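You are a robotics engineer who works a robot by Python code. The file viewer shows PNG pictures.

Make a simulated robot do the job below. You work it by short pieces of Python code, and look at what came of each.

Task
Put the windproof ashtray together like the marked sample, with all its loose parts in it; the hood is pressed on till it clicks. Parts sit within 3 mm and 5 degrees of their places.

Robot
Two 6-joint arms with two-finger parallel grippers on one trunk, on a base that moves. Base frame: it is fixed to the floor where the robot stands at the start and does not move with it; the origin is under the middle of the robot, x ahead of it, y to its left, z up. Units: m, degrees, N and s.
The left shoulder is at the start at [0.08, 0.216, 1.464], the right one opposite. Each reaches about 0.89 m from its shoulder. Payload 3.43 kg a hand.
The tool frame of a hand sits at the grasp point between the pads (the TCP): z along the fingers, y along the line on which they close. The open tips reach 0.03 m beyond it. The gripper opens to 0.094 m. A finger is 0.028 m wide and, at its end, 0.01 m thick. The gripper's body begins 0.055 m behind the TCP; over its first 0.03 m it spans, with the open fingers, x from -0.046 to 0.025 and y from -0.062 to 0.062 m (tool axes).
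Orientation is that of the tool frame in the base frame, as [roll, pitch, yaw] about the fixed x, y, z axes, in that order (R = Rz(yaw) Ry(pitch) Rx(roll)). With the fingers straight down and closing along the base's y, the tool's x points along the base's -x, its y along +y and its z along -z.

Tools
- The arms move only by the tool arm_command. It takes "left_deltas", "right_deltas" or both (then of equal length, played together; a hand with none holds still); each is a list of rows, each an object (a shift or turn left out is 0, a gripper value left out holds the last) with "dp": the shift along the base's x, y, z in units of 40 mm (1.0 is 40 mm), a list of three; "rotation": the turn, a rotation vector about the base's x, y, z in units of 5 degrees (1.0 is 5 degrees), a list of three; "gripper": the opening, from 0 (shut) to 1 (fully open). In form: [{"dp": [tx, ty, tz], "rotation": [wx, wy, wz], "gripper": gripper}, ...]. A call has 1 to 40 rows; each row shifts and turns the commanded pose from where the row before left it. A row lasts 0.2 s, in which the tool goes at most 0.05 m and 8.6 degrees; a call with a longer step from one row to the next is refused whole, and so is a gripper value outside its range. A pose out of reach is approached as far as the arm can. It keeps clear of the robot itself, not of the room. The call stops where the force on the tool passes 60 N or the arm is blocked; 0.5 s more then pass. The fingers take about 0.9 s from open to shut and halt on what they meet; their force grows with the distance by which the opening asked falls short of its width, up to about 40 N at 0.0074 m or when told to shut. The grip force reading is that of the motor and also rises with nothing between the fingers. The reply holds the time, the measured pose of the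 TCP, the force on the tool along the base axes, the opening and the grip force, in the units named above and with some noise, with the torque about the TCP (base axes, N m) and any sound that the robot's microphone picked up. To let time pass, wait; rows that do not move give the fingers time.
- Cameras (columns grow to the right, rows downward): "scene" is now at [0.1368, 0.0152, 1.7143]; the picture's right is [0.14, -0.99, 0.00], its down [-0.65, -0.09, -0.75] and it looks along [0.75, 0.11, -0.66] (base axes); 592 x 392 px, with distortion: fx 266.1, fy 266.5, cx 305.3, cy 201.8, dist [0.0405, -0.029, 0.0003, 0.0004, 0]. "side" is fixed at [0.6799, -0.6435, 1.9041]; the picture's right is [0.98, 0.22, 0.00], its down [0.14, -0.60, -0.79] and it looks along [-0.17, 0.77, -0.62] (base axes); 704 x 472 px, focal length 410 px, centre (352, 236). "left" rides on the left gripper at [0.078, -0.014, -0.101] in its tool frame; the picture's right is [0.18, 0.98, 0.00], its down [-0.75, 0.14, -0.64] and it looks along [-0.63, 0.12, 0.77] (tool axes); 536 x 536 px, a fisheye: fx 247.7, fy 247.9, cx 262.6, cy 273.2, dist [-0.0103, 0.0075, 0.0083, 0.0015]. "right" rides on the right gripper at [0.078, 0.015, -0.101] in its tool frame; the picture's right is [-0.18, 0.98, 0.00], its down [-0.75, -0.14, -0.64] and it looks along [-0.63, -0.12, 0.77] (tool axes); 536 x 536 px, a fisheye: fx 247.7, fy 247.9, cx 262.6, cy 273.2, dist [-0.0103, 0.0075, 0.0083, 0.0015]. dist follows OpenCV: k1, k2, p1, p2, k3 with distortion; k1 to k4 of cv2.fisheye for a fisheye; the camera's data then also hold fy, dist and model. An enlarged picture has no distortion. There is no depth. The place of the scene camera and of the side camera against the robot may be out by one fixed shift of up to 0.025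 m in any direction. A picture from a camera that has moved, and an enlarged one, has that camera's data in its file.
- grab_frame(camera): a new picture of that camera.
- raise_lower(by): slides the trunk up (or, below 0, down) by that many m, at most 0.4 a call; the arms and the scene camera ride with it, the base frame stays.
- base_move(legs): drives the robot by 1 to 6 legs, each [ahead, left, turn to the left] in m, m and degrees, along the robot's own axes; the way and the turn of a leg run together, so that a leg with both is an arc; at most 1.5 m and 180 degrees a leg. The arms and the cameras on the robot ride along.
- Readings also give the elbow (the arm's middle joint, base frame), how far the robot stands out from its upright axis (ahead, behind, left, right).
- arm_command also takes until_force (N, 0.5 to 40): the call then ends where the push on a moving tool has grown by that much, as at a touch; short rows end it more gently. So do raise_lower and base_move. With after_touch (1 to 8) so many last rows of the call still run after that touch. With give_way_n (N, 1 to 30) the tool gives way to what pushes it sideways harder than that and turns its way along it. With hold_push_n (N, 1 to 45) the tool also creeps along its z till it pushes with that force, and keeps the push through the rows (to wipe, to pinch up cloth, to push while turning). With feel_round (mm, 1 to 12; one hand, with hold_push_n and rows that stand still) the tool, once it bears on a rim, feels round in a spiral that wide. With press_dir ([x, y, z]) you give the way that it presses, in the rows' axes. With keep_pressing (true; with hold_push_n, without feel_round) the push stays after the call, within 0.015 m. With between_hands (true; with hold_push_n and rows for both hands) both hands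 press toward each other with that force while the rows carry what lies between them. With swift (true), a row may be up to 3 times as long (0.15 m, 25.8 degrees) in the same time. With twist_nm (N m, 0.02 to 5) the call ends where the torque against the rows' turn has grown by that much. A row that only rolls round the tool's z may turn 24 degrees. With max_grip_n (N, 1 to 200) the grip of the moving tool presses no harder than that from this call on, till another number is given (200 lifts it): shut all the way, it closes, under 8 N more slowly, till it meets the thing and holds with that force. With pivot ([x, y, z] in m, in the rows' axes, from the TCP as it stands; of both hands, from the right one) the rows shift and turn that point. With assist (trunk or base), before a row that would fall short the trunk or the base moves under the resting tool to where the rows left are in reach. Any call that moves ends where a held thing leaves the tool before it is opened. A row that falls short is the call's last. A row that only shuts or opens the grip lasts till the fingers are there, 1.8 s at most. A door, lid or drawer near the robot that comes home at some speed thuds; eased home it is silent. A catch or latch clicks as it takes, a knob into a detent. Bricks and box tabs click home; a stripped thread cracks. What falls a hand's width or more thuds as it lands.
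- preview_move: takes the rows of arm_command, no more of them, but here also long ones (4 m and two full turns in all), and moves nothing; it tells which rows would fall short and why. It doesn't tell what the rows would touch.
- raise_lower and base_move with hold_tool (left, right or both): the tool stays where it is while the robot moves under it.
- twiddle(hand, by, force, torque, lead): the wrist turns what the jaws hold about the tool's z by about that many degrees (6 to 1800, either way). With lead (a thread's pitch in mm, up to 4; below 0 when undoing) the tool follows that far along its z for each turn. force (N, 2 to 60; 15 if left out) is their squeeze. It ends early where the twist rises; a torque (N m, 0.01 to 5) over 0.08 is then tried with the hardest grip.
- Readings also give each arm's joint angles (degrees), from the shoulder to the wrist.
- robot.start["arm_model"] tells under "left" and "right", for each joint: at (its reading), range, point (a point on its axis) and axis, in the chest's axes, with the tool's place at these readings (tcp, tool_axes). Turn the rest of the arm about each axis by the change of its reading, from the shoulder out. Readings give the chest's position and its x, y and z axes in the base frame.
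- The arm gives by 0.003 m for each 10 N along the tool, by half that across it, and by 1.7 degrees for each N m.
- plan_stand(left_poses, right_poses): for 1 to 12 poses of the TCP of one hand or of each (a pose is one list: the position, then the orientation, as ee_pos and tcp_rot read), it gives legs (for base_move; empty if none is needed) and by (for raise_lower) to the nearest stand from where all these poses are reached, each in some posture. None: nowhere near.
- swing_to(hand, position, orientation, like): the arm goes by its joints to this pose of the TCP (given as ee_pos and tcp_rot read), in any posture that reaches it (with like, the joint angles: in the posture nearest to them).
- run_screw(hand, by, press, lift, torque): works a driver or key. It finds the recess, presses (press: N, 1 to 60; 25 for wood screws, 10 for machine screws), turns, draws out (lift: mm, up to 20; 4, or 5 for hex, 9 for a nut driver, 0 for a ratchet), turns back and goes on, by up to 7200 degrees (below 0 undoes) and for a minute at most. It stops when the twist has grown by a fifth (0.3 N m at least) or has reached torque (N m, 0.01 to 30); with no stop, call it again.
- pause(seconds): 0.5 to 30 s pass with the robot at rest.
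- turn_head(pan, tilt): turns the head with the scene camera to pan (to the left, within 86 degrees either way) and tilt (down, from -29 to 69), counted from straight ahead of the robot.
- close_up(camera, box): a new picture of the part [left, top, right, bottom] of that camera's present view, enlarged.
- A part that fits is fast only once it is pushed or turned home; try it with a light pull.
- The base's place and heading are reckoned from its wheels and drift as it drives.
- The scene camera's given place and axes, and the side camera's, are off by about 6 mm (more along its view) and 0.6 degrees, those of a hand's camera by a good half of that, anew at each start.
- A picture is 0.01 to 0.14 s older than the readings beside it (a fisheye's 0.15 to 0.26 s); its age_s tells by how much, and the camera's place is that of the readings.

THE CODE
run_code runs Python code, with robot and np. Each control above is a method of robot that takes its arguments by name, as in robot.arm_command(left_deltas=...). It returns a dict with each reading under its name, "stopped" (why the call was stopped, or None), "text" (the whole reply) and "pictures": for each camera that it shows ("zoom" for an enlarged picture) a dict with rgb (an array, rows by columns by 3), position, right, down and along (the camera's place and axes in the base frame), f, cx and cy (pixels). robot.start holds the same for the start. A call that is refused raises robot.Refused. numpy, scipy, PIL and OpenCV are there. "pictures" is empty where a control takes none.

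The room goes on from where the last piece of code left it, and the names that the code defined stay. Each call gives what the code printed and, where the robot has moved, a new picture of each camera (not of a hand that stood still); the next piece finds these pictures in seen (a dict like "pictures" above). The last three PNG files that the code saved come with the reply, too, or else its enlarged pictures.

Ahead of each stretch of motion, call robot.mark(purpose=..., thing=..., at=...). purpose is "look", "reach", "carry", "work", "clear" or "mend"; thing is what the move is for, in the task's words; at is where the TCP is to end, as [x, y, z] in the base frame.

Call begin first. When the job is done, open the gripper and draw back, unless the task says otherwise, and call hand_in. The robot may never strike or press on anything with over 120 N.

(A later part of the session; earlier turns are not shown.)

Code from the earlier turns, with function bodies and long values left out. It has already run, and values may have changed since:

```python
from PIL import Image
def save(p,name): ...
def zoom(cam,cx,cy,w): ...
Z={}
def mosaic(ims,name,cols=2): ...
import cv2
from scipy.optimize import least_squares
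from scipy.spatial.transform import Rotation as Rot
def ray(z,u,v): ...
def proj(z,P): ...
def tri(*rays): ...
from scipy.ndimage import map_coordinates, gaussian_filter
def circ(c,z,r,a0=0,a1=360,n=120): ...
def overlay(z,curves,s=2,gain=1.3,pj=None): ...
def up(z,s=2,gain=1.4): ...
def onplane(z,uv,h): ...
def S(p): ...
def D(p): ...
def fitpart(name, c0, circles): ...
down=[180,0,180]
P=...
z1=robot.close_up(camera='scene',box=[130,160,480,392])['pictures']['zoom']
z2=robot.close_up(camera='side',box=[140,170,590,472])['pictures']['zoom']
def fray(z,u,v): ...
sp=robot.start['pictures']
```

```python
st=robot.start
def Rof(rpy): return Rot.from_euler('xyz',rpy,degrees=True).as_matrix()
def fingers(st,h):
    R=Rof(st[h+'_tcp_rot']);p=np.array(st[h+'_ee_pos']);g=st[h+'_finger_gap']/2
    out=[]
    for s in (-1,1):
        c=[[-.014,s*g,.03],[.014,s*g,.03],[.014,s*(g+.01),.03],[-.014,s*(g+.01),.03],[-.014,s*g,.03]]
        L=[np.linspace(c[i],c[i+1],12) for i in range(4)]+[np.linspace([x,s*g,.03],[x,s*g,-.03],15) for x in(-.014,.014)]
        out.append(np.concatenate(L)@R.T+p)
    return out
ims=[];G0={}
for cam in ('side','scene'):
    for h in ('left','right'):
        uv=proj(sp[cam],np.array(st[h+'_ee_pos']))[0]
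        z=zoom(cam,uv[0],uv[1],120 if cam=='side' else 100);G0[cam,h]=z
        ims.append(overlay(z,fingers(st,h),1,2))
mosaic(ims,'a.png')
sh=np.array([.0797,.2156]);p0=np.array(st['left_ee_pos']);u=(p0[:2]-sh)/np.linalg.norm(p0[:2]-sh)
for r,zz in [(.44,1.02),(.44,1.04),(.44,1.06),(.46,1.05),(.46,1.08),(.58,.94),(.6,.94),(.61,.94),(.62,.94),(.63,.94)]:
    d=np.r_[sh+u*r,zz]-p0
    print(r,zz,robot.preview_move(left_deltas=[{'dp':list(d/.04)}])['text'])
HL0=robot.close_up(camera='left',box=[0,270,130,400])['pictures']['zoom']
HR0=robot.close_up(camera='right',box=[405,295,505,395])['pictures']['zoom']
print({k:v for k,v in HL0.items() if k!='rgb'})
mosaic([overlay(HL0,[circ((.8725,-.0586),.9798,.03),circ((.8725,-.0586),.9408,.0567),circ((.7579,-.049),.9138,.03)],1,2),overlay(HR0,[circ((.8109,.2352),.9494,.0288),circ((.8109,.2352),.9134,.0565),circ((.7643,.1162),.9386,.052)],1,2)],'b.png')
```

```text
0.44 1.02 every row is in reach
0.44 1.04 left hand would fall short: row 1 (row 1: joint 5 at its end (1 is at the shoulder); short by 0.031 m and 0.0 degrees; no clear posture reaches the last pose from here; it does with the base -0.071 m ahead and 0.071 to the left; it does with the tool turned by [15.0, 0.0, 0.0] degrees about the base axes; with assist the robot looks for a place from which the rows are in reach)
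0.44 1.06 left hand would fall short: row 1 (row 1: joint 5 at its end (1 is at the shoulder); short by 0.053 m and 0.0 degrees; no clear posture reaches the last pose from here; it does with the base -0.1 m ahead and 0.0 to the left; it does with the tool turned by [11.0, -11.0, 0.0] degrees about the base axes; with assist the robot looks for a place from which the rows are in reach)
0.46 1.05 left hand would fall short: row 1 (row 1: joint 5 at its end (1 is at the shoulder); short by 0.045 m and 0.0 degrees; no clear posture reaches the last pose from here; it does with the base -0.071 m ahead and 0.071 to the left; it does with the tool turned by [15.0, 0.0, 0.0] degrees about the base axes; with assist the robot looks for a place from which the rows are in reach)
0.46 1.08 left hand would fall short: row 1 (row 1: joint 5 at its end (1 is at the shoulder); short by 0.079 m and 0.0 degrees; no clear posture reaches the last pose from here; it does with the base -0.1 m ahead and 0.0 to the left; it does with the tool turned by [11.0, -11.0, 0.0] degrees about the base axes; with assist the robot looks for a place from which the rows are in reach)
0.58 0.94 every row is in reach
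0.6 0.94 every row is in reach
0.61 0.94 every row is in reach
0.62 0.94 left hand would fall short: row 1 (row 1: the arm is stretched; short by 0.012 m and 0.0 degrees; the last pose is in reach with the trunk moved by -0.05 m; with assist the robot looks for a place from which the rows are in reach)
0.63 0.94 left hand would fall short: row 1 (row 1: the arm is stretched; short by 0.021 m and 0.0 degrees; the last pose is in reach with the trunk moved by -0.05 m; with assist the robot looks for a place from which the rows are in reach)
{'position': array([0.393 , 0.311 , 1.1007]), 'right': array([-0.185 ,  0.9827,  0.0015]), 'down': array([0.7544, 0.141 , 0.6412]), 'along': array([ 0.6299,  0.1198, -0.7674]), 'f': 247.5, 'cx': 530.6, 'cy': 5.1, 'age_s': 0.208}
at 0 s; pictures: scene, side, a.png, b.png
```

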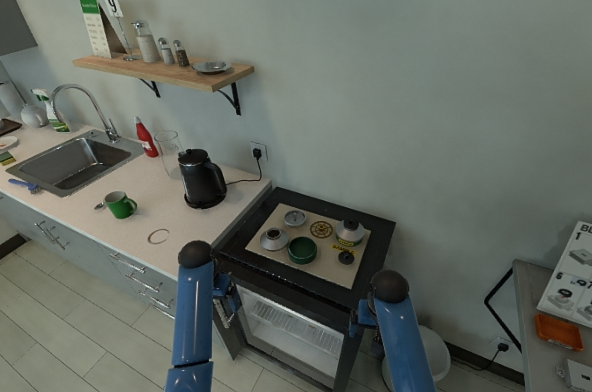

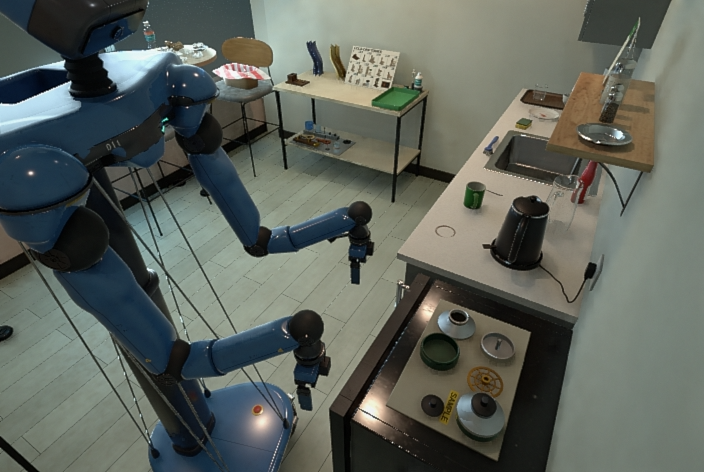

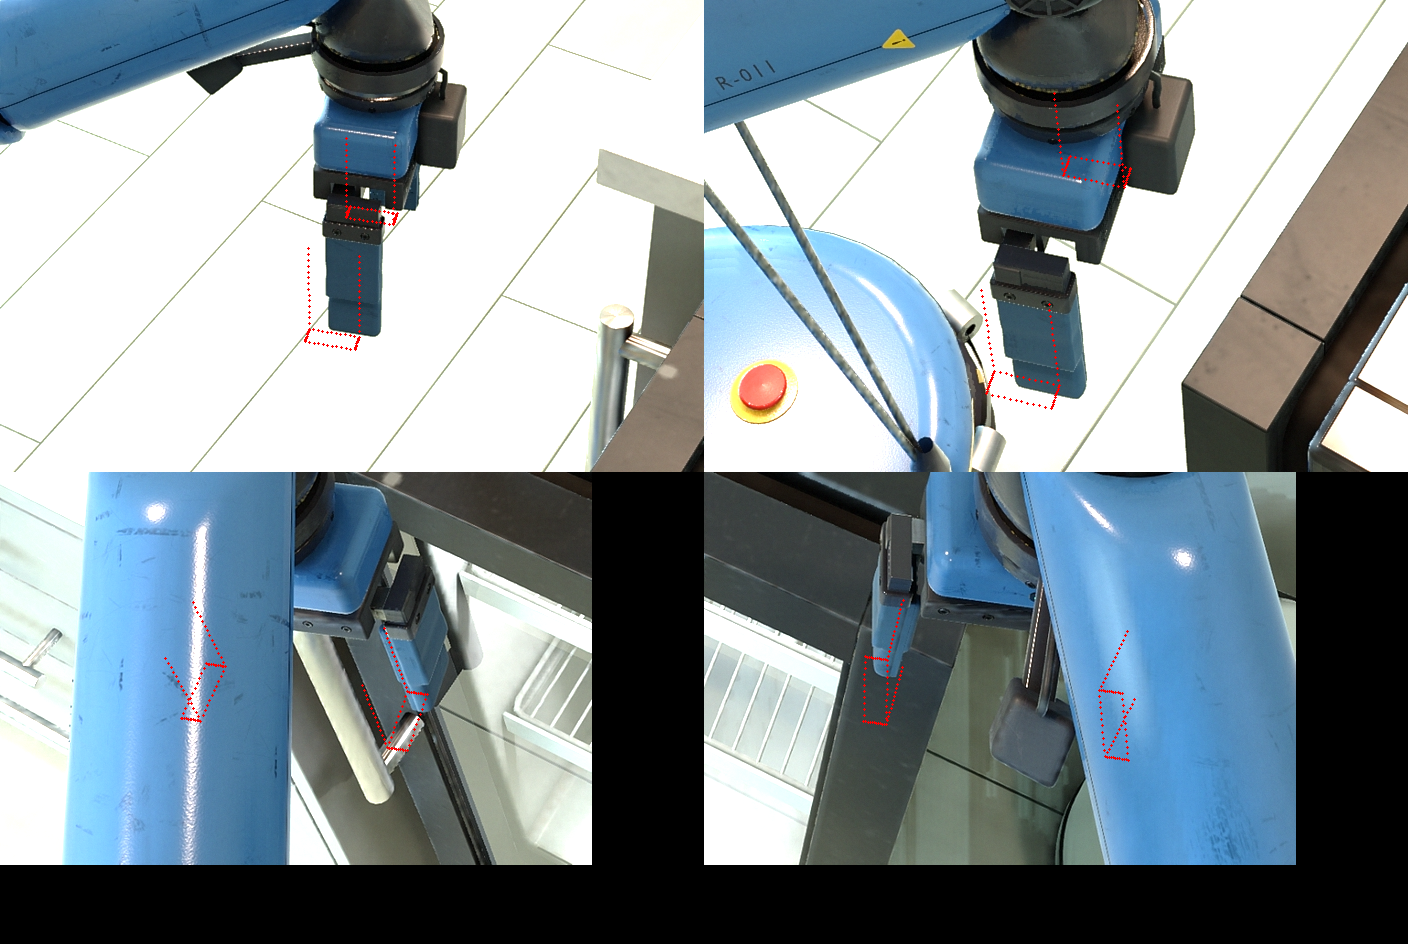

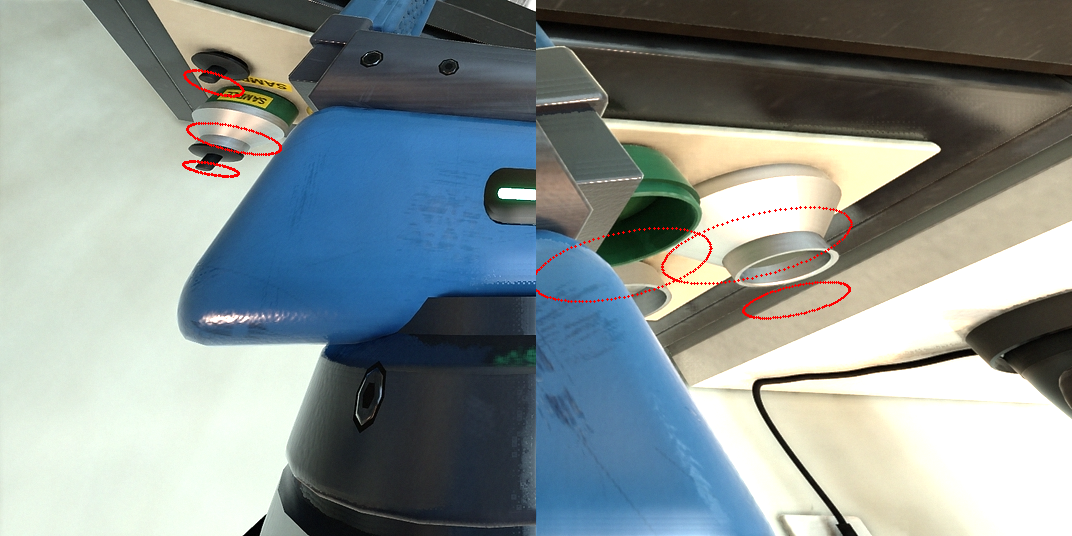

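```python
obs=[(HL0,(216,153),(.8725,-.0586,.9798)),(HL0,(221,67),(.7579,-.049,.9138)),(HR0,(250,267),(.8109,.2352,.9494)),(HR0,(404,150),(.7575,.3388,.903))]
rs=[]
for z,uv,Pw in obs:
    o,d=ray(z,*uv); rs.append((o-np.array(Pw),d))
print('shift from hand cams',tri(*rs))
# finger corners
fo=[(G0['side','left'],(354,334),(.4709,.3255-.057,.9689)),(G0['side','right'],(1048-704,393),(.4477,-.1121-.057,.9703)),
(G0['scene','left'],(419,711-472),(.4709-.014,.3255-.052,.9689)),(G0['scene','right'],(885-704,677-472),(.4477-.014,-.1121+.052,.9703))]
rs2=[]
for z,uv,Pw in fo:
    o,d=ray(z,*uv); rs2.append((np.array(Pw)-o,d))
print('shift from fingers',tri(*rs2))
print(tri(*rs,*rs2))
for r in (.44,.46,.48,.5,.52,.55):
    lo,hi=1.0,1.14
    for i in range(5):
        m=(lo+hi)/2
        d=np.r_[sh+u*r,m]-p0
        if 'every row' in robot.preview_move(left_deltas=[{'dp':list(d/.04)}])['text']: lo=m
        else: hi=m
    print(r,lo)
hz=robot.close_up(camera='left',box=[80,100,420,440])['pictures']['zoom']
Image.fromarray(overlay(hz,fingers(st,'left'),2,2)).save('a.png')
```

```text
shift from hand cams (array([-0.0133,  0.0001, -0.0161]), [array([ 0.0003,  0.0005, -0.0003]), array([ 0.0001, -0.0003,  0.0009]), array([ 0.0006, -0.0007,  0.0002]), array([-0.0011,  0.0006, -0.0008])])
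shift from fingers (array([-0.0141,  0.0041, -0.0142]), [array([0.0002, 0.0008, 0.0008]), array([0.0002, 0.002 , 0.001 ]), array([-0.0005, -0.0041, -0.0016]), array([ 0.0001,  0.0014, -0.0001])])
(array([-0.0138,  0.0026, -0.0152]), [array([0.0014, 0.0017, 0.0001]), array([0.0011, 0.0006, 0.0008]), array([-0.0005,  0.0013,  0.0013]), array([-0.0023,  0.0022,  0.0004]), array([ 0.0004, -0.0004, -0.0005]), array([0.0005, 0.0004, 0.0001]), array([-0.0004, -0.0058, -0.0022]), array([-0.0001, -0.    , -0.    ])])
0.44 1.021875
0.46 1.0306250000000001
0.48 1.0437499999999997
0.5 1.0524999999999998
0.52 1.0656249999999998
0.55 1.083125
at 0 s; pictures: scene, side, a.png
```

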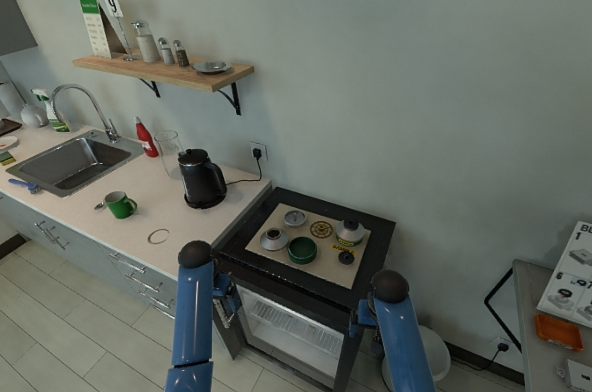

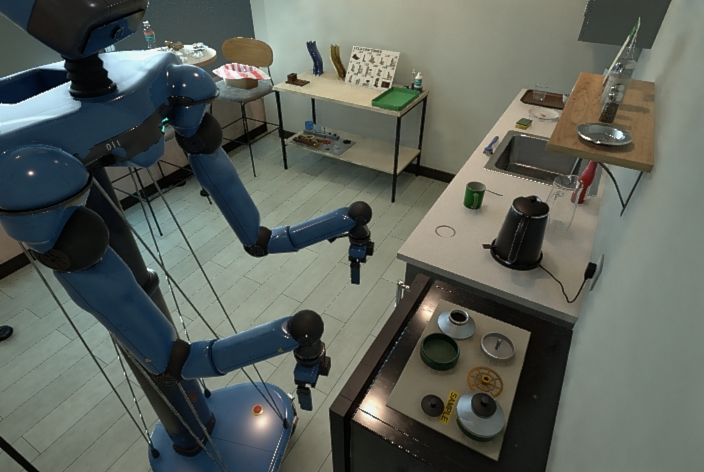

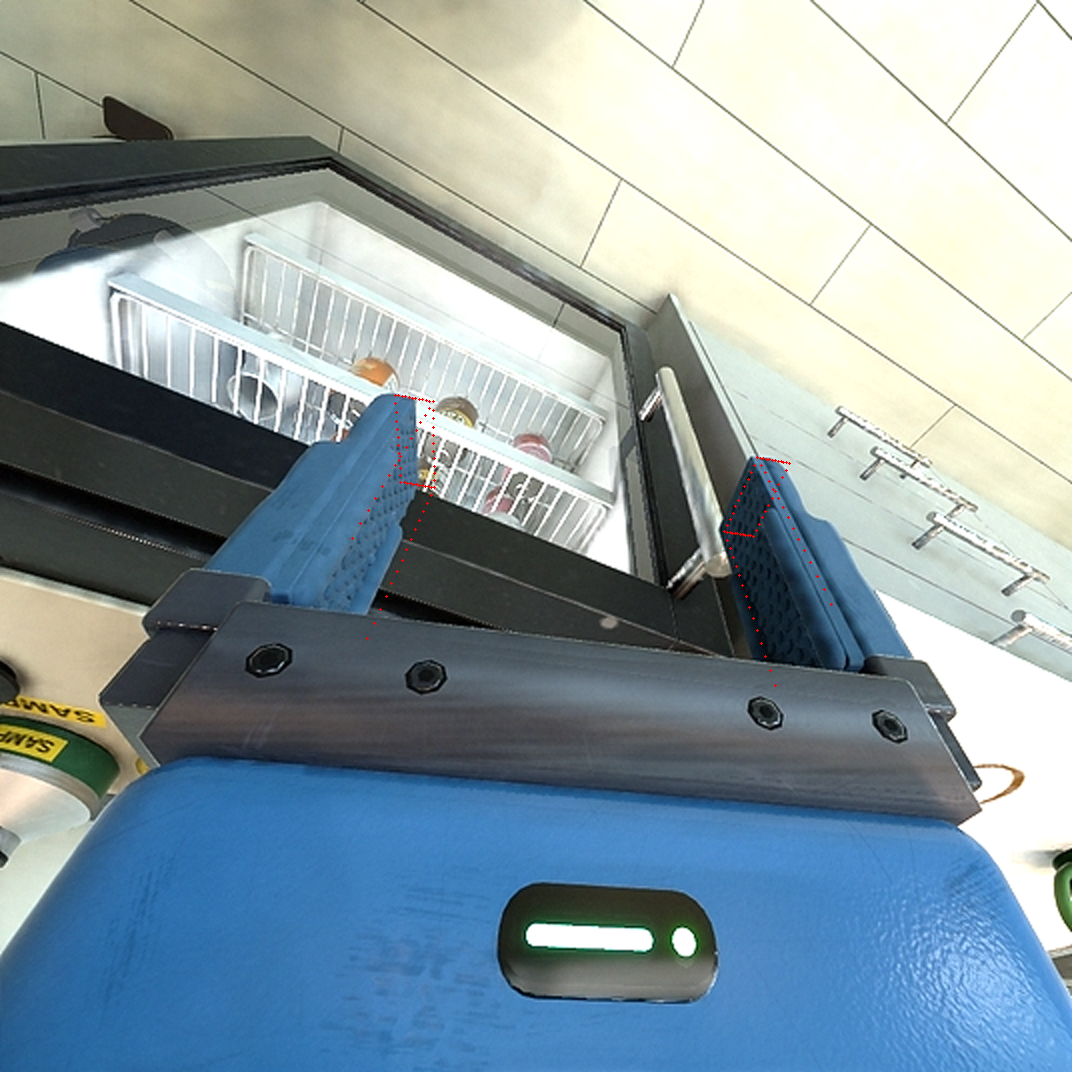

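```python
SH=np.array([-.014,.002,-.015])
# calibration views of the open fingers, taken while standing
CAL0={'st':st,'a':robot.close_up(camera='left',box=[90,185,220,315])['pictures']['zoom'],'b':robot.close_up(camera='left',box=[295,210,425,340])['pictures']['zoom'],'w':hz}
th=np.radians(-37);dx=np.array([.149,.170])
V=np.array([[np.sin(th),-(1-np.cos(th))],[1-np.cos(th),np.sin(th)]])/th
al=np.linalg.solve(V,dx);print(al)
robot.mark(purpose="reach",thing="ashtray's loose parts (liner first)",at=[0.722,0.146,0.999])
r=robot.base_move(legs=[[float(al[0]),float(al[1]),-37]]);print(r['text']);last=r
```

```text
[0.0889 0.2122]
clock: 2.4
left_ee_pos: [0.719, 0.1487, 1.0006]
left_tcp_rot: [179.9, 0.0, 143.6]
left_wrist_force: [-0.3, -1.1, 0.5]
left_torque: [-0.01, 0.0, 0.01]
left_finger_gap: 0.0937
left_grasp_force: 0.0
left_joint angles: [15.7, 9.9, 0.0, 103.4, 0.0, -113.3, -15.7]
left_elbow: [0.435, 0.2559, 1.1122]
right_ee_pos: [0.4421, -0.1891, 0.9987]
right_tcp_rot: [-179.9, 0.0, 143.6]
right_wrist_force: [0.2, -0.9, -0.5]
right_torque: [0.01, -0.02, -0.03]
right_finger_gap: 0.0942
right_grasp_force: 0.0
right_joint angles: [-15.9, 6.3, 0.0, 107.9, 0.0, -114.3, 15.8]
right_elbow: [0.155, -0.0798, 1.1062]
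trunk travel left (down, up): [-0.795, 0.045]
robot x, y, heading: [0.1459, 0.1675, -36.4]
stands out: [0.518, 0.402, 0.386, 0.362]
chest position: [0.1465, 0.1658, 1.4647]
chest axes: [[0.8048, -0.5935, 0.0004], [0.5935, 0.8048, 0.0011], [-0.001, -0.0006, 1.0]]
head pan, tilt: [8.0, 41.1]
at 2 s; pictures: scene, right, left, side, 085_zoom.png, 086_zoom.png
```

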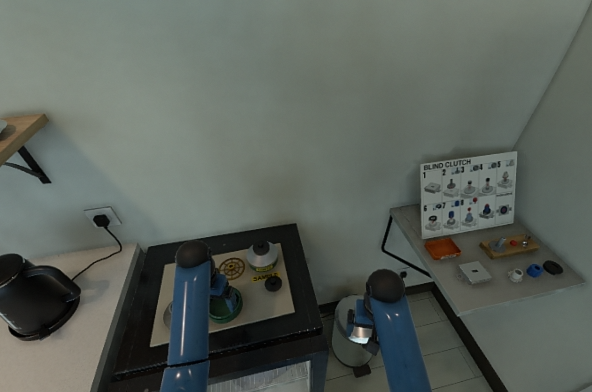

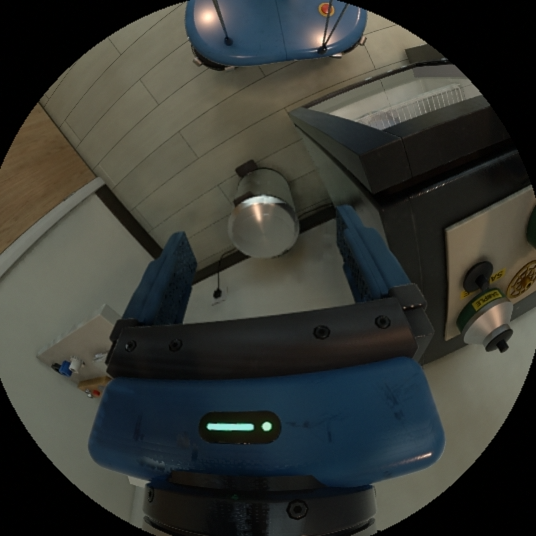

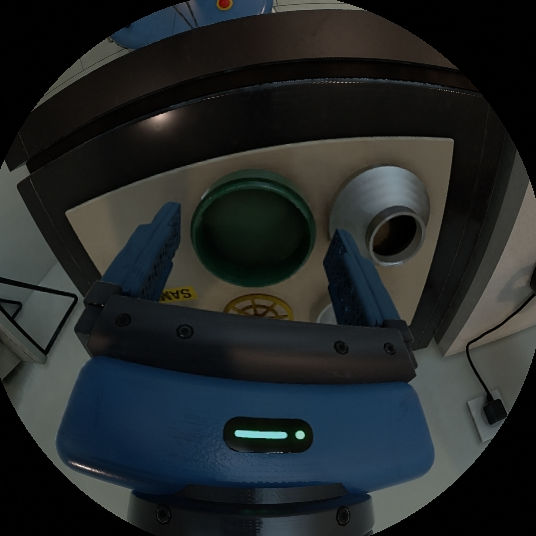

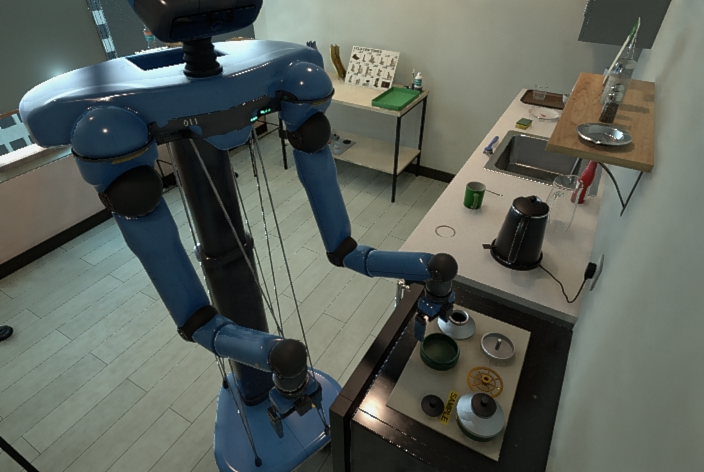

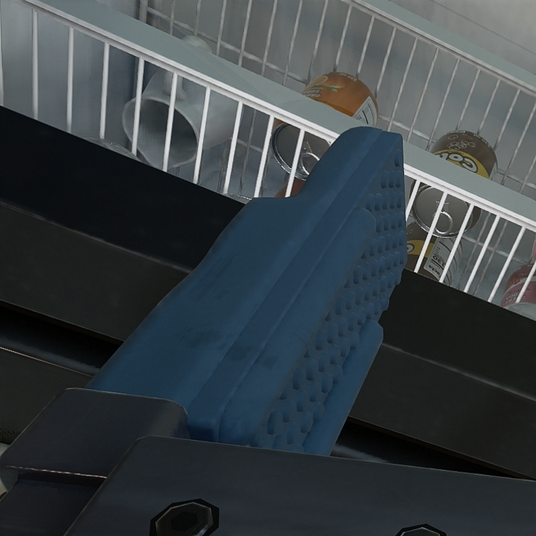

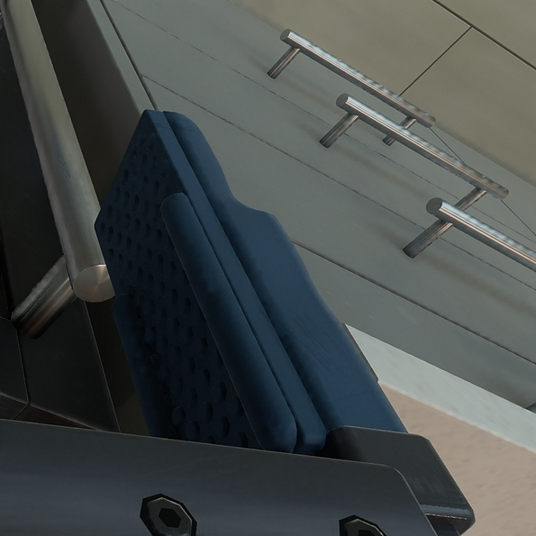

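```python
for i in range(4):
    g=robot.grab_frame(camera='left'); z=g['pictures']['left']; print(z['position'],z['along'],z['right'],[k for k in g.keys()])
def cu(cam,box): return robot.close_up(camera=cam,box=[float(b) for b in box])['pictures']['zoom']
V1={'st':last,'bowl':cu('left',[178,153,328,303]),'hood':cu('left',[318,152,448,282]),'wide':cu('left',[120,90,440,410])}
print({k:v for k,v in seen['side'].items() if k!='rgb'})
C={'liner':np.array([.9282,.1719])+SH[:2],'grate':np.array([.8925,.0549])+SH[:2],'bowl':np.array([.7643,.1162])+SH[:2],'hood':np.array([.8109,.2352])+SH[:2],'cap':np.array([.7579,-.049])+SH[:2],'sample':np.array([.8725,-.0586])+SH[:2]}
z0=.889
Image.fromarray(overlay(V1['bowl'],[circ(C['bowl'],z0+.034,.052)],2,3)).save('a.png')
Image.fromarray(overlay(V1['hood'],[circ(C['hood'],z0+.045,.0288)],2,1.8)).save('b.png')
V1['side']=zoom('side',438,325,150);V1['scene']=zoom('scene',222,295,100)
mosaic([up(V1['side'],2,1.8),up(V1['scene'],2,1.8)],'c.png',1)
```

```text
[0.6486 0.1837 1.1006] [ 0.5788 -0.2774 -0.7669] [0.4349 0.9006 0.0024] ['stopped', 'text', 'taken', 'pictures']
[0.6486 0.1837 1.1006] [ 0.5788 -0.2774 -0.7669] [0.4349 0.9006 0.0024] ['stopped', 'text', 'taken', 'pictures']
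[0.6486 0.1837 1.1006] [ 0.5788 -0.2774 -0.7669] [0.4349 0.9006 0.0024] ['stopped', 'text', 'taken', 'pictures']
[0.6486 0.1837 1.1006] [ 0.5788 -0.2774 -0.7669] [0.4349 0.9006 0.0024] ['stopped', 'text', 'taken', 'pictures']
{'position': array([ 0.68  , -0.6433,  1.9041]), 'right': array([0.9754, 0.2206, 0.    ]), 'down': array([ 0.1358, -0.6004, -0.7881]), 'along': array([-0.1739,  0.7687, -0.6156]), 'f': 410.2, 'cx': 352.0, 'cy': 236.0, 'age_s': 0.034}
at 2 s; pictures: a.png, b.png, c.png
```

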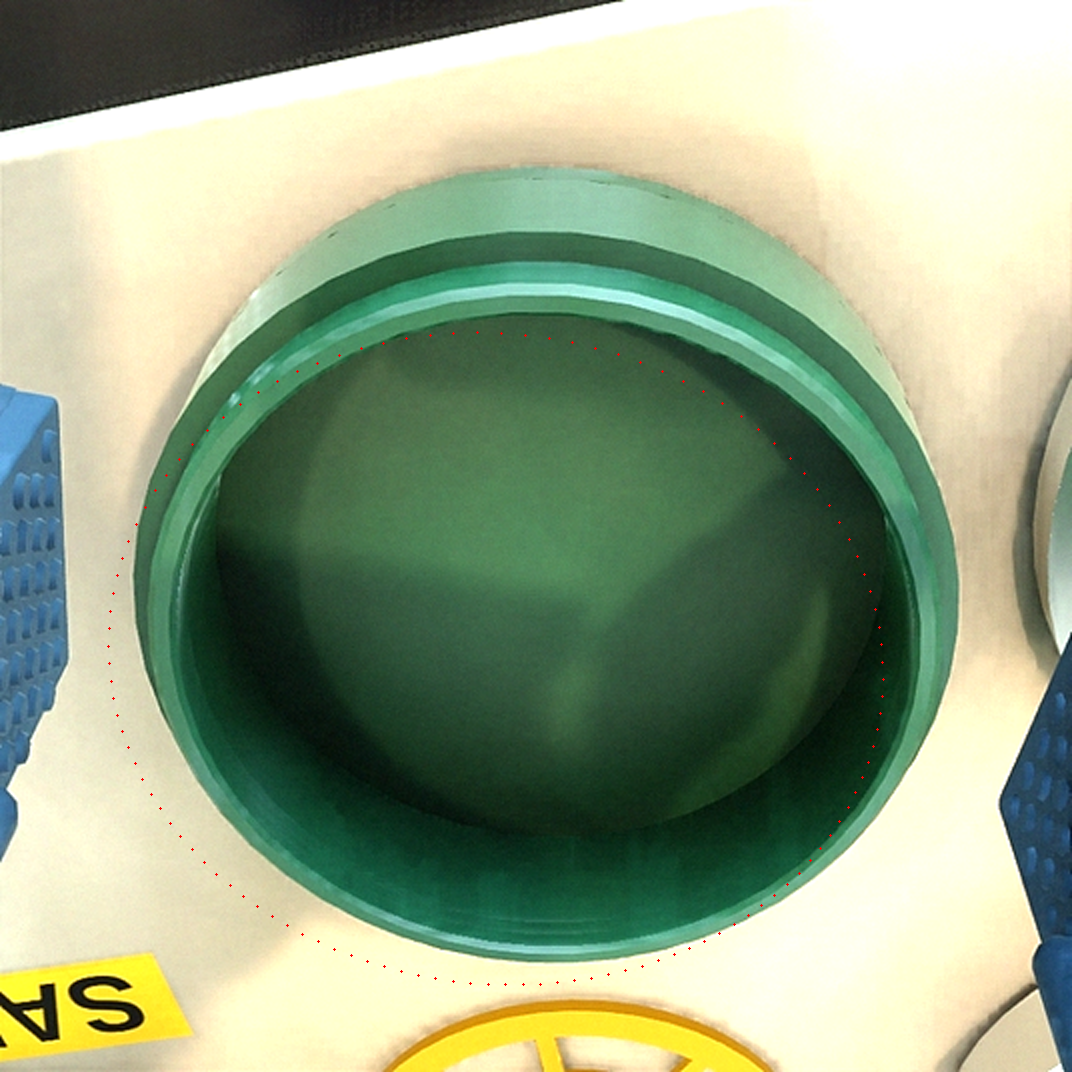

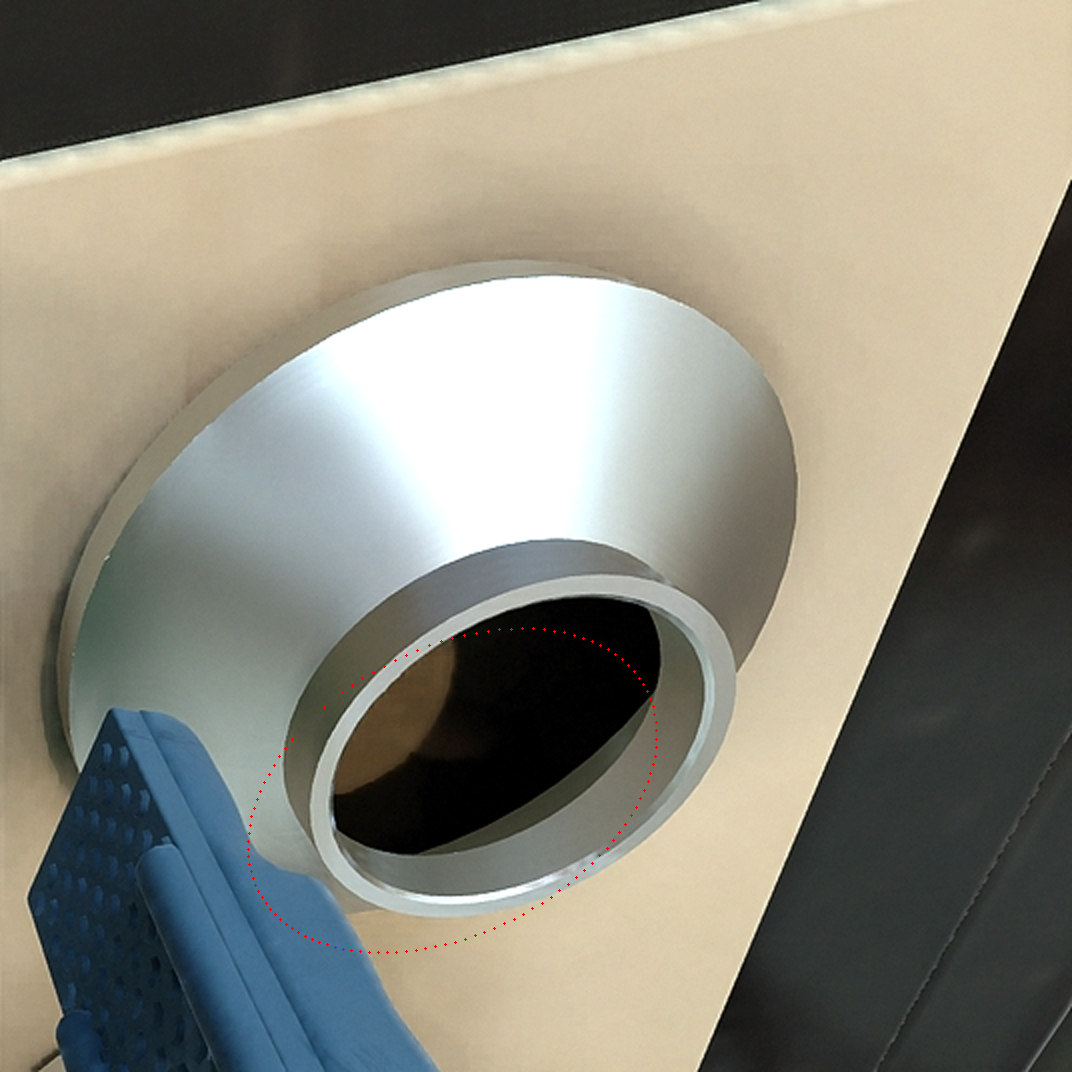

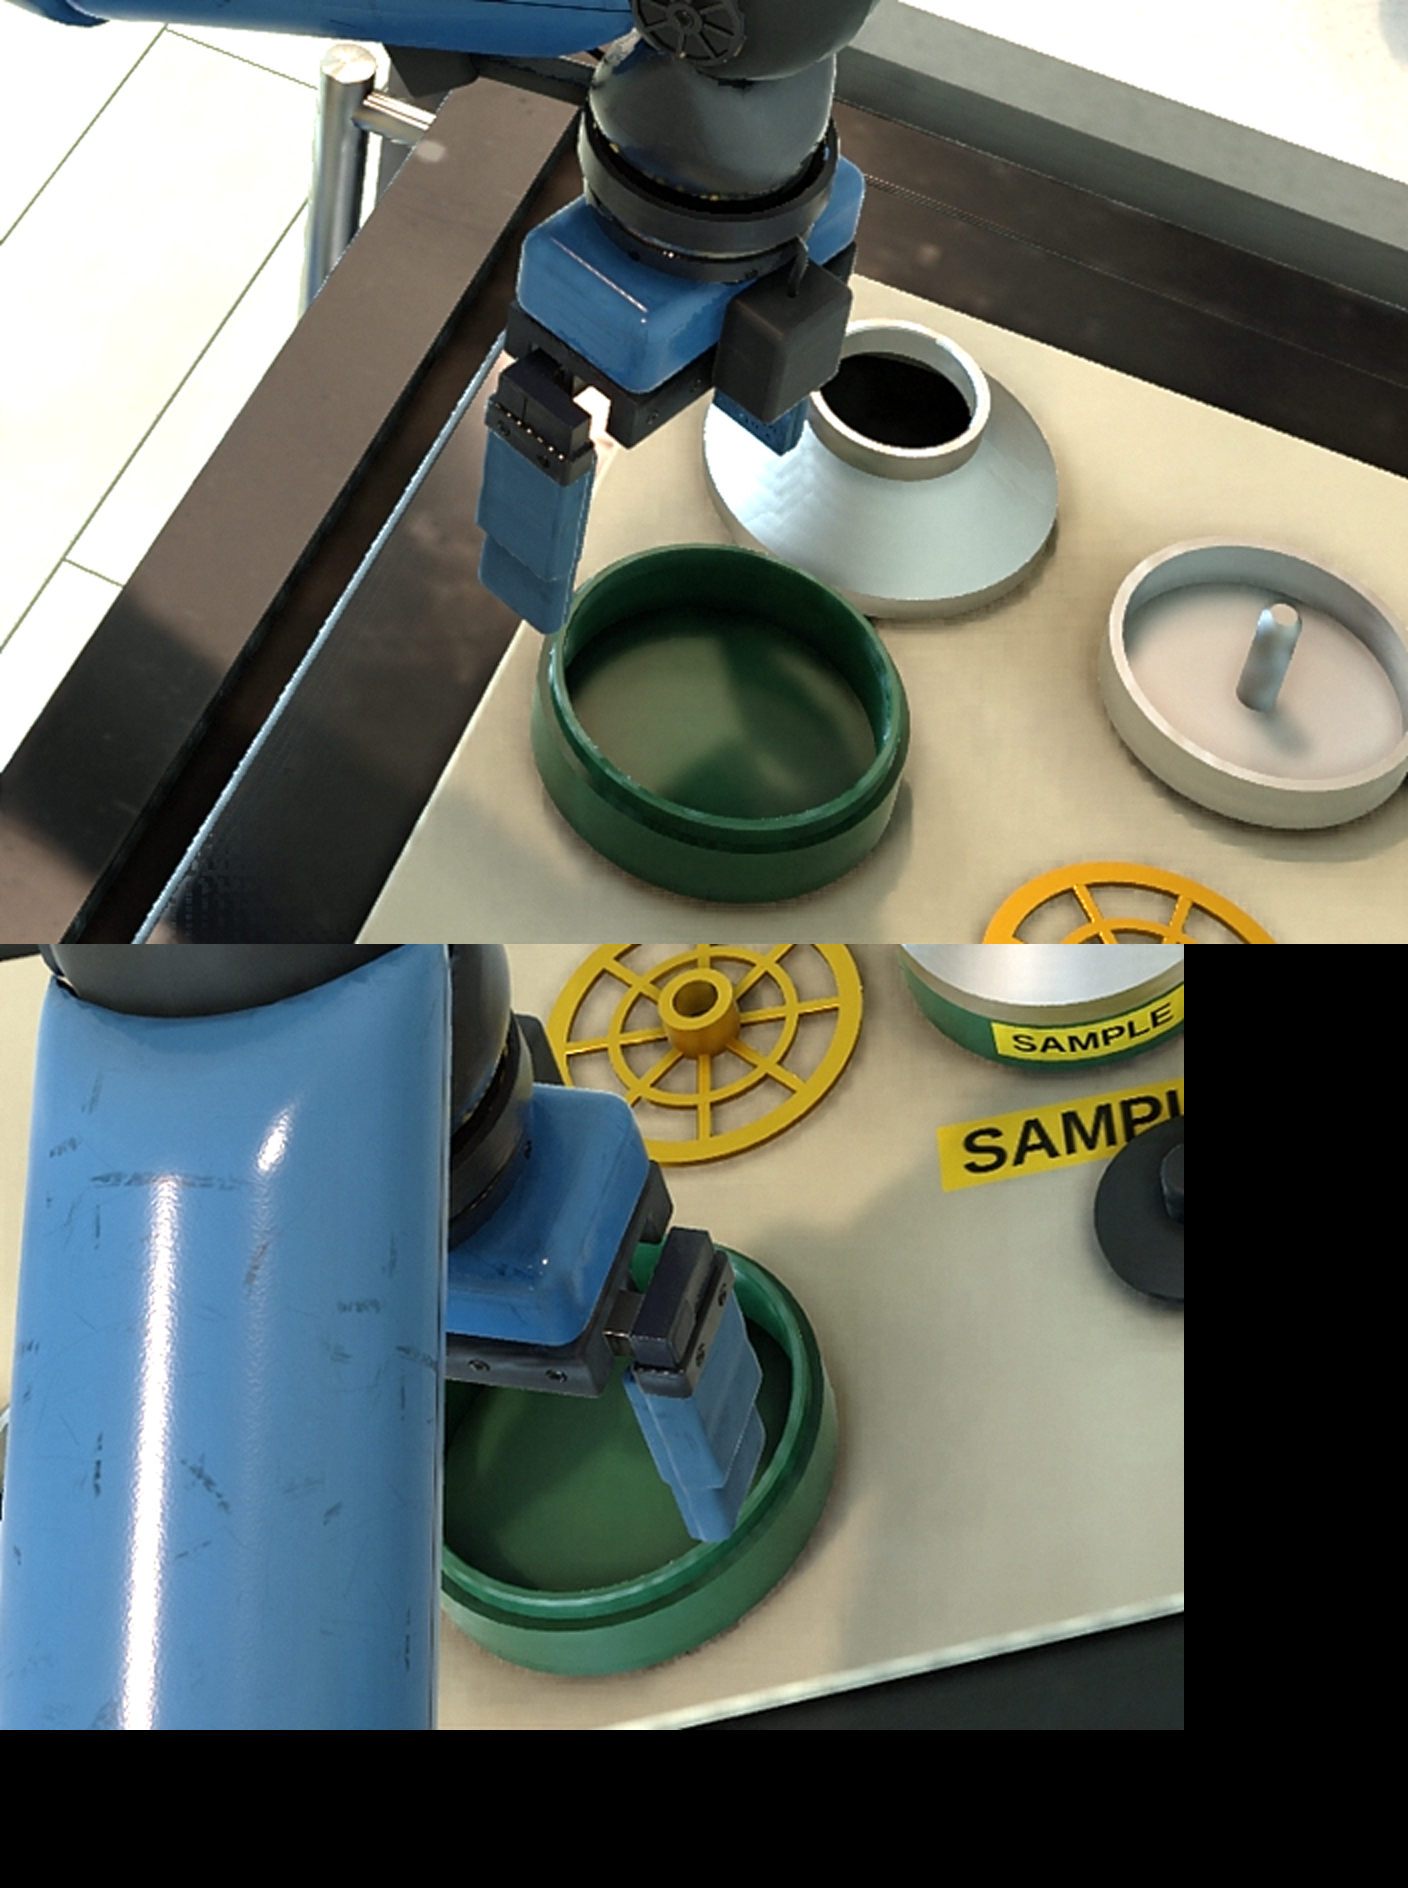

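```python
def campose(z): return np.stack([z['right'],z['down'],z['along']],1),np.array(z['position'])
def orth(R):
    U,_,Vt=np.linalg.svd(R);return U@Vt
def toolpose(s): return Rof(s['left_tcp_rot']),np.array(s['left_ee_pos'])
for s_,z in ((st,CAL0['w']),(last,V1['bowl'])):
    Rt,pt=toolpose(s_);Rc,pc=campose(z);print(Rt.T@(pc-pt),(Rt.T@Rc).T)
Rt,pt=toolpose(last);Rc,pc=campose(V1['bowl']);Rt0,pt0=toolpose(st);Rc0,pc0=campose(CAL0['w'])
Rn=orth(Rt.T@Rc+Rt0.T@Rc0);pn=(Rt.T@(pc-pt)+Rt0.T@(pc0-pt0))/2
def toolcam(z,cal):
    R=Rot.from_rotvec(cal[3:6]).as_matrix()@Rn
    return dict(z,position=pn+cal[:3],right=R[:,0],down=R[:,1],along=R[:,2])
def toolfromcam(z):
    Rc,pc=campose(z);Rt=orth(Rc)@Rn.T;return Rt,pc-Rt@pn
def worldcam(z,cal):
    Rt,pt=toolfromcam(z);t=toolcam(z,cal)
    return dict(z,position=pt+Rt@t['position'],right=Rt@t['right'],down=Rt@t['down'],along=Rt@t['along'])
g=.04685
def calres(x):
    w,sx,sz,y1,y2=x[6:11]
    o=[(V1['bowl'],S((57,398)),(w,-g,.03)),(V1['bowl'],S((67,662)),(-w,-g,.03)),(V1['bowl'],S((1000,803)),(-w,g,.03)),(V1['hood'],S((111,708)),(w,g,.03)),(V1['hood'],S((27,897)),(-w,g,.03)),
    (CAL0['w'],S((268,660)),(sx,-y2,sz)),(CAL0['w'],S((425,677)),(sx,-y1,sz)),(CAL0['w'],S((765,713)),(sx,y1,sz)),(CAL0['w'],S((890,726)),(sx,y2,sz))]
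    out=[(proj(toolcam(z,x),np.array(P))[0]-uv)/.7 for z,uv,P in o]
    return np.r_[np.concatenate(out),x[:3]/.003,x[3:6]/np.radians(.3),(sx-.025)/.01]
s=least_squares(calres,[0]*6+[.012,.025,-.06,.02,.04],x_scale=.001);cal=s.x[:6];calx=s.x
print(s.x[:3],np.degrees(s.x[3:6]),s.x[6:],s.fun.round(1))
def edgepts(z,c,h,r,a0,a1,n=90,w=5,pol=0,sig=.8):
    P=circ(c,h,r,a0,a1,n);uv=proj(z,P)
    uv2=proj(z,circ(c,h,r,a0+.2,a1+.2,n));t=uv2-uv;t/=np.linalg.norm(t,axis=1)[:,None]
    nn=np.stack([t[:,1],-t[:,0]],1);o=proj(z,circ(c,h,r+.001,a0,a1,n))-uv;nn*=np.sign((nn*o).sum(1))[:,None]
    im=gaussian_filter(np.sqrt(z['rgb'].astype(float)),(sig,sig,0))
    ss=np.arange(-w,w+.01,.25);Q=uv[:,None]+ss[None,:,None]*nn[:,None]
    pr=np.stack([map_coordinates(im[...,k],[Q[...,1],Q[...,0]],order=3,mode='nearest') for k in range(3)],-1)
    gr=np.gradient(pr,axis=1)
    m=np.linalg.norm(gr,axis=2) if pol==0 else pol*gr.sum(2)
    i=m.argmax(1);H,W=im.shape[:2]
    ok=(i>0)&(i<len(ss)-1)&(uv[:,0]>w)&(uv[:,0]<W-w)&(uv[:,1]>w)&(uv[:,1]<H-w)&(m.max(1)>.02)
    return Q[np.arange(n),i][ok]
def fitc(z,uv,h,r=None):
    P=onplane(z,uv,h)[:,:2]
    A=np.c_[2*P,np.ones(len(P))];k=np.linalg.lstsq(A,(P**2).sum(1),rcond=None)[0];r0=np.sqrt(k[2]+k[0]**2+k[1]**2)
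    s=least_squares(lambda x:np.r_[np.linalg.norm(P-x[:2],axis=1)-(r or x[2]),(x[2]-r if r else 0)],[k[0],k[1],r0],loss='cauchy',f_scale=.0002,x_scale=.001)
    return s.x[:2],s.x[2],np.median(np.abs(s.fun))
def refine(z,c,h,r,arcs=((0,360),),w=3,pol=0,fixr=False,it=2):
    for k in range(it):
        uv=np.concatenate([edgepts(z,c,h,r,a,b,max(8,int((b-a)/3)),w if k==0 else min(w,2.5),pol) for a,b in arcs])
        c,r,e=fitc(z,uv,h,r if fixr else None)
    return c,r,e,uv
def showpts(z,uvs,s=2,gain=2,curves=[]):
    im=overlay(z,curves,s,gain)
    for uv in uvs:
        for p in uv:
            q=(p+.5)*s-.5;cv2.circle(im,(int(round(q[0])),int(round(q[1]))),1,(255,0,255),-1)
    return im
zb=worldcam(V1['bowl'],cal);zh=worldcam(V1['hood'],cal)
E={}
for nm,z,p,h,arcs in [('bowl rim in',zb,[(545,312),(171,640),(560,944),(920,640),(300,390),(800,410)],z0+.034,((0,360),)),
  ('bowl step',zb,[(545,232),(134,580),(958,590),(290,310),(800,318)],z0+.027,((60,245),)),
  ('bowl floor',zb,[(216,520),(560,834),(885,550),(750,775),(330,745)],z0+.005,((-115,65),)),
  ('bowl bottom',zb,[(545,167),(300,247),(800,250)],z0+.0005,((105,200),)),
  ('neck out',zh,[(309,805),(600,574),(736,690),(450,916)],z0+.045,((0,360),)),
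  ('skirt top',zh,[(70,690),(550,276),(798,490),(220,415)],z0+.009,((60,270),))]:
    c,r_,e=fitc(z,S(p),h);c,r_,e,uv=refine(z,c,h,r_,arcs,2.5);E[nm]=uv;print(nm,c,round(r_,4),round(e,5),len(uv))
Image.fromarray(showpts(zb,[E[k] for k in E if 'bowl' in k],2,3)).save('a.png')
```

```text
[ 0.0777 -0.0145 -0.1019] [[ 0.185   0.9827 -0.0018]
 [-0.7555  0.141  -0.6399]
 [-0.6286  0.1198  0.7685]]
[ 0.0774 -0.0134 -0.1   ] [[ 0.1844  0.983  -0.0007]
 [-0.754   0.141  -0.6416]
 [-0.6305  0.1189  0.7671]]
[-0.002   0.0028  0.0028] [-0.1537  0.0003  0.0077] [ 0.0133  0.0228 -0.0616  0.0215  0.0391] [-0.1  0.3  0.2 -0.4 -0.7 -0.2  0.  -0.4  0.7  0.7 -0.1 -0.   0.2 -0.2
  0.2 -0.  -0.2  0.2 -0.7  0.9  0.9 -0.5  0.   0.  -0.2]
bowl rim in [0.7503 0.1289] 0.0483 8e-05 109
bowl step [0.7506 0.1288] 0.055 3e-05 61
bowl floor [0.7518 0.1282] 0.0487 7e-05 52
bowl bottom [0.7525 0.128 ] 0.0565 8e-05 28
neck out [0.7948 0.2477] 0.0286 1e-05 120
skirt top [0.7953 0.2479] 0.0563 5e-05 70
at 2 s; pictures: a.png
```

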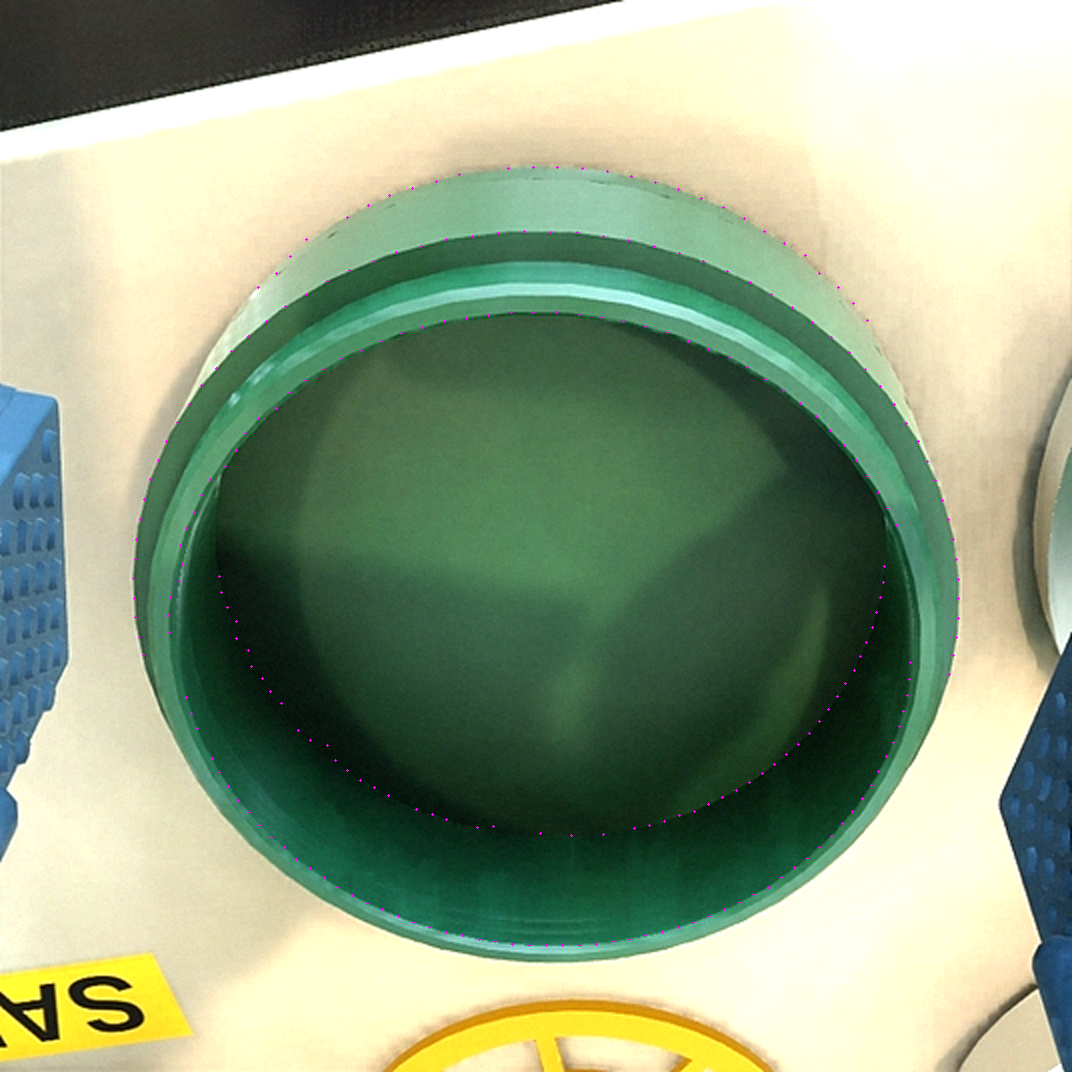

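```python
C['bowl']=np.array([.7505,.1288]);C['hood']=np.array([.795,.2478]);C['liner']=np.array([.9137,.1865])
def tcp():
    return toolfromcam(robot.grab_frame(camera='left')['pictures']['left'])
def path(p0,wps,v=.16,grip=None,gspan=(0,1),blend=.02,nmin=3):
    W=[np.array(p0,float)]+[np.array(w,float) for w in wps];pts=[W[0]]
    for i in range(1,len(W)-1):
        a,b,c=W[i-1:i+2];la,lc=np.linalg.norm(b-a),np.linalg.norm(c-b)
        A=b+(a-b)/la*min(blend,la*.5);B=b+(c-b)/lc*min(blend,lc*.5)
        pts+=[(1-t)**2*A+2*t*(1-t)*b+t*t*B for t in np.linspace(0,1,12)]
    pts=np.array(pts+[W[-1]]);sL=np.r_[0,np.cumsum(np.linalg.norm(np.diff(pts,axis=0),axis=1))]
    n=max(nmin,int(np.ceil(sL[-1]*1.5/(v*.2))));t=np.linspace(0,1,n+1);ss=(3*t*t-2*t**3)*sL[-1]
    Q=np.stack([np.interp(ss,sL,pts[:,k]) for k in range(3)],1)
    rows=[{'dp':[float(x) for x in d/.04]} for d in np.diff(Q,axis=0)]
    if grip is not None: rows[min(n-1,int(gspan[0]*n))]['gripper']=float(grip)
    return rows
def rep(r):
    global last
    last=r
    R,p=tcp()
    print('stopped',r['stopped'],'| t',r['clock'],'ee',r['left_ee_pos'],'cam-tcp',p,'rot',r['left_tcp_rot'],'F',r['left_wrist_force'],'T',r['left_torque'],'gap',r['left_finger_gap'],r['left_grasp_force'],'q',r['left_joint angles'],'chest',r['chest position'])
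    known=('clock','left_ee','left_tcp','left_wrist_force:','left_torque:','left_finger_gap','left_grasp','left_joint','left_elbow','right_','trunk','robot x','stands','chest','head')
    for l in r['text'].split('\n'):
        if not l.startswith(known): print('   >',l)
    return p
R,p=tcp();print(p)
tgt=[*C['liner'],z0+.087]
rows=path(p,[tgt],v=.2,grip=.40)
print(robot.preview_move(left_deltas=rows+[{'dp':[0,0,-1.1]}])['text'])
robot.mark(purpose="reach",thing="liner (loose part with the post)",at=[float(C['liner'][0]),float(C['liner'][1]),z0+.048])
p=rep(robot.arm_command(left_deltas=rows))
V2={'st':last,'w':cu('left',[160,160,360,360])}
zl=worldcam(V2['w'],cal)
Image.fromarray(overlay(zl,[circ(C['liner'],z0+.021,.0474),circ(C['liner'],z0+.043,.004,n=20)],2,1.8)).save('a.png')
```

```text
[0.7195 0.1489 0.9997]
every row is in reach
stopped None | t 4.5 ee [0.9146, 0.1868, 0.9753] cam-tcp [0.9142 0.1871 0.9757] rot [-179.8, 0.0, 143.6] F [0.7, 0.1, -0.2] T [0.0, 0.02, -0.01] gap 0.0372 0.1 q [25.9, 40.8, 0.0, 49.9, 0.0, -90.9, -25.9] chest [0.1486, 0.1662, 1.463]
   > left joints allow a turn about the tool's z of: [140.0, -190.0]
at 5 s; pictures: scene, left, side, a.png
```

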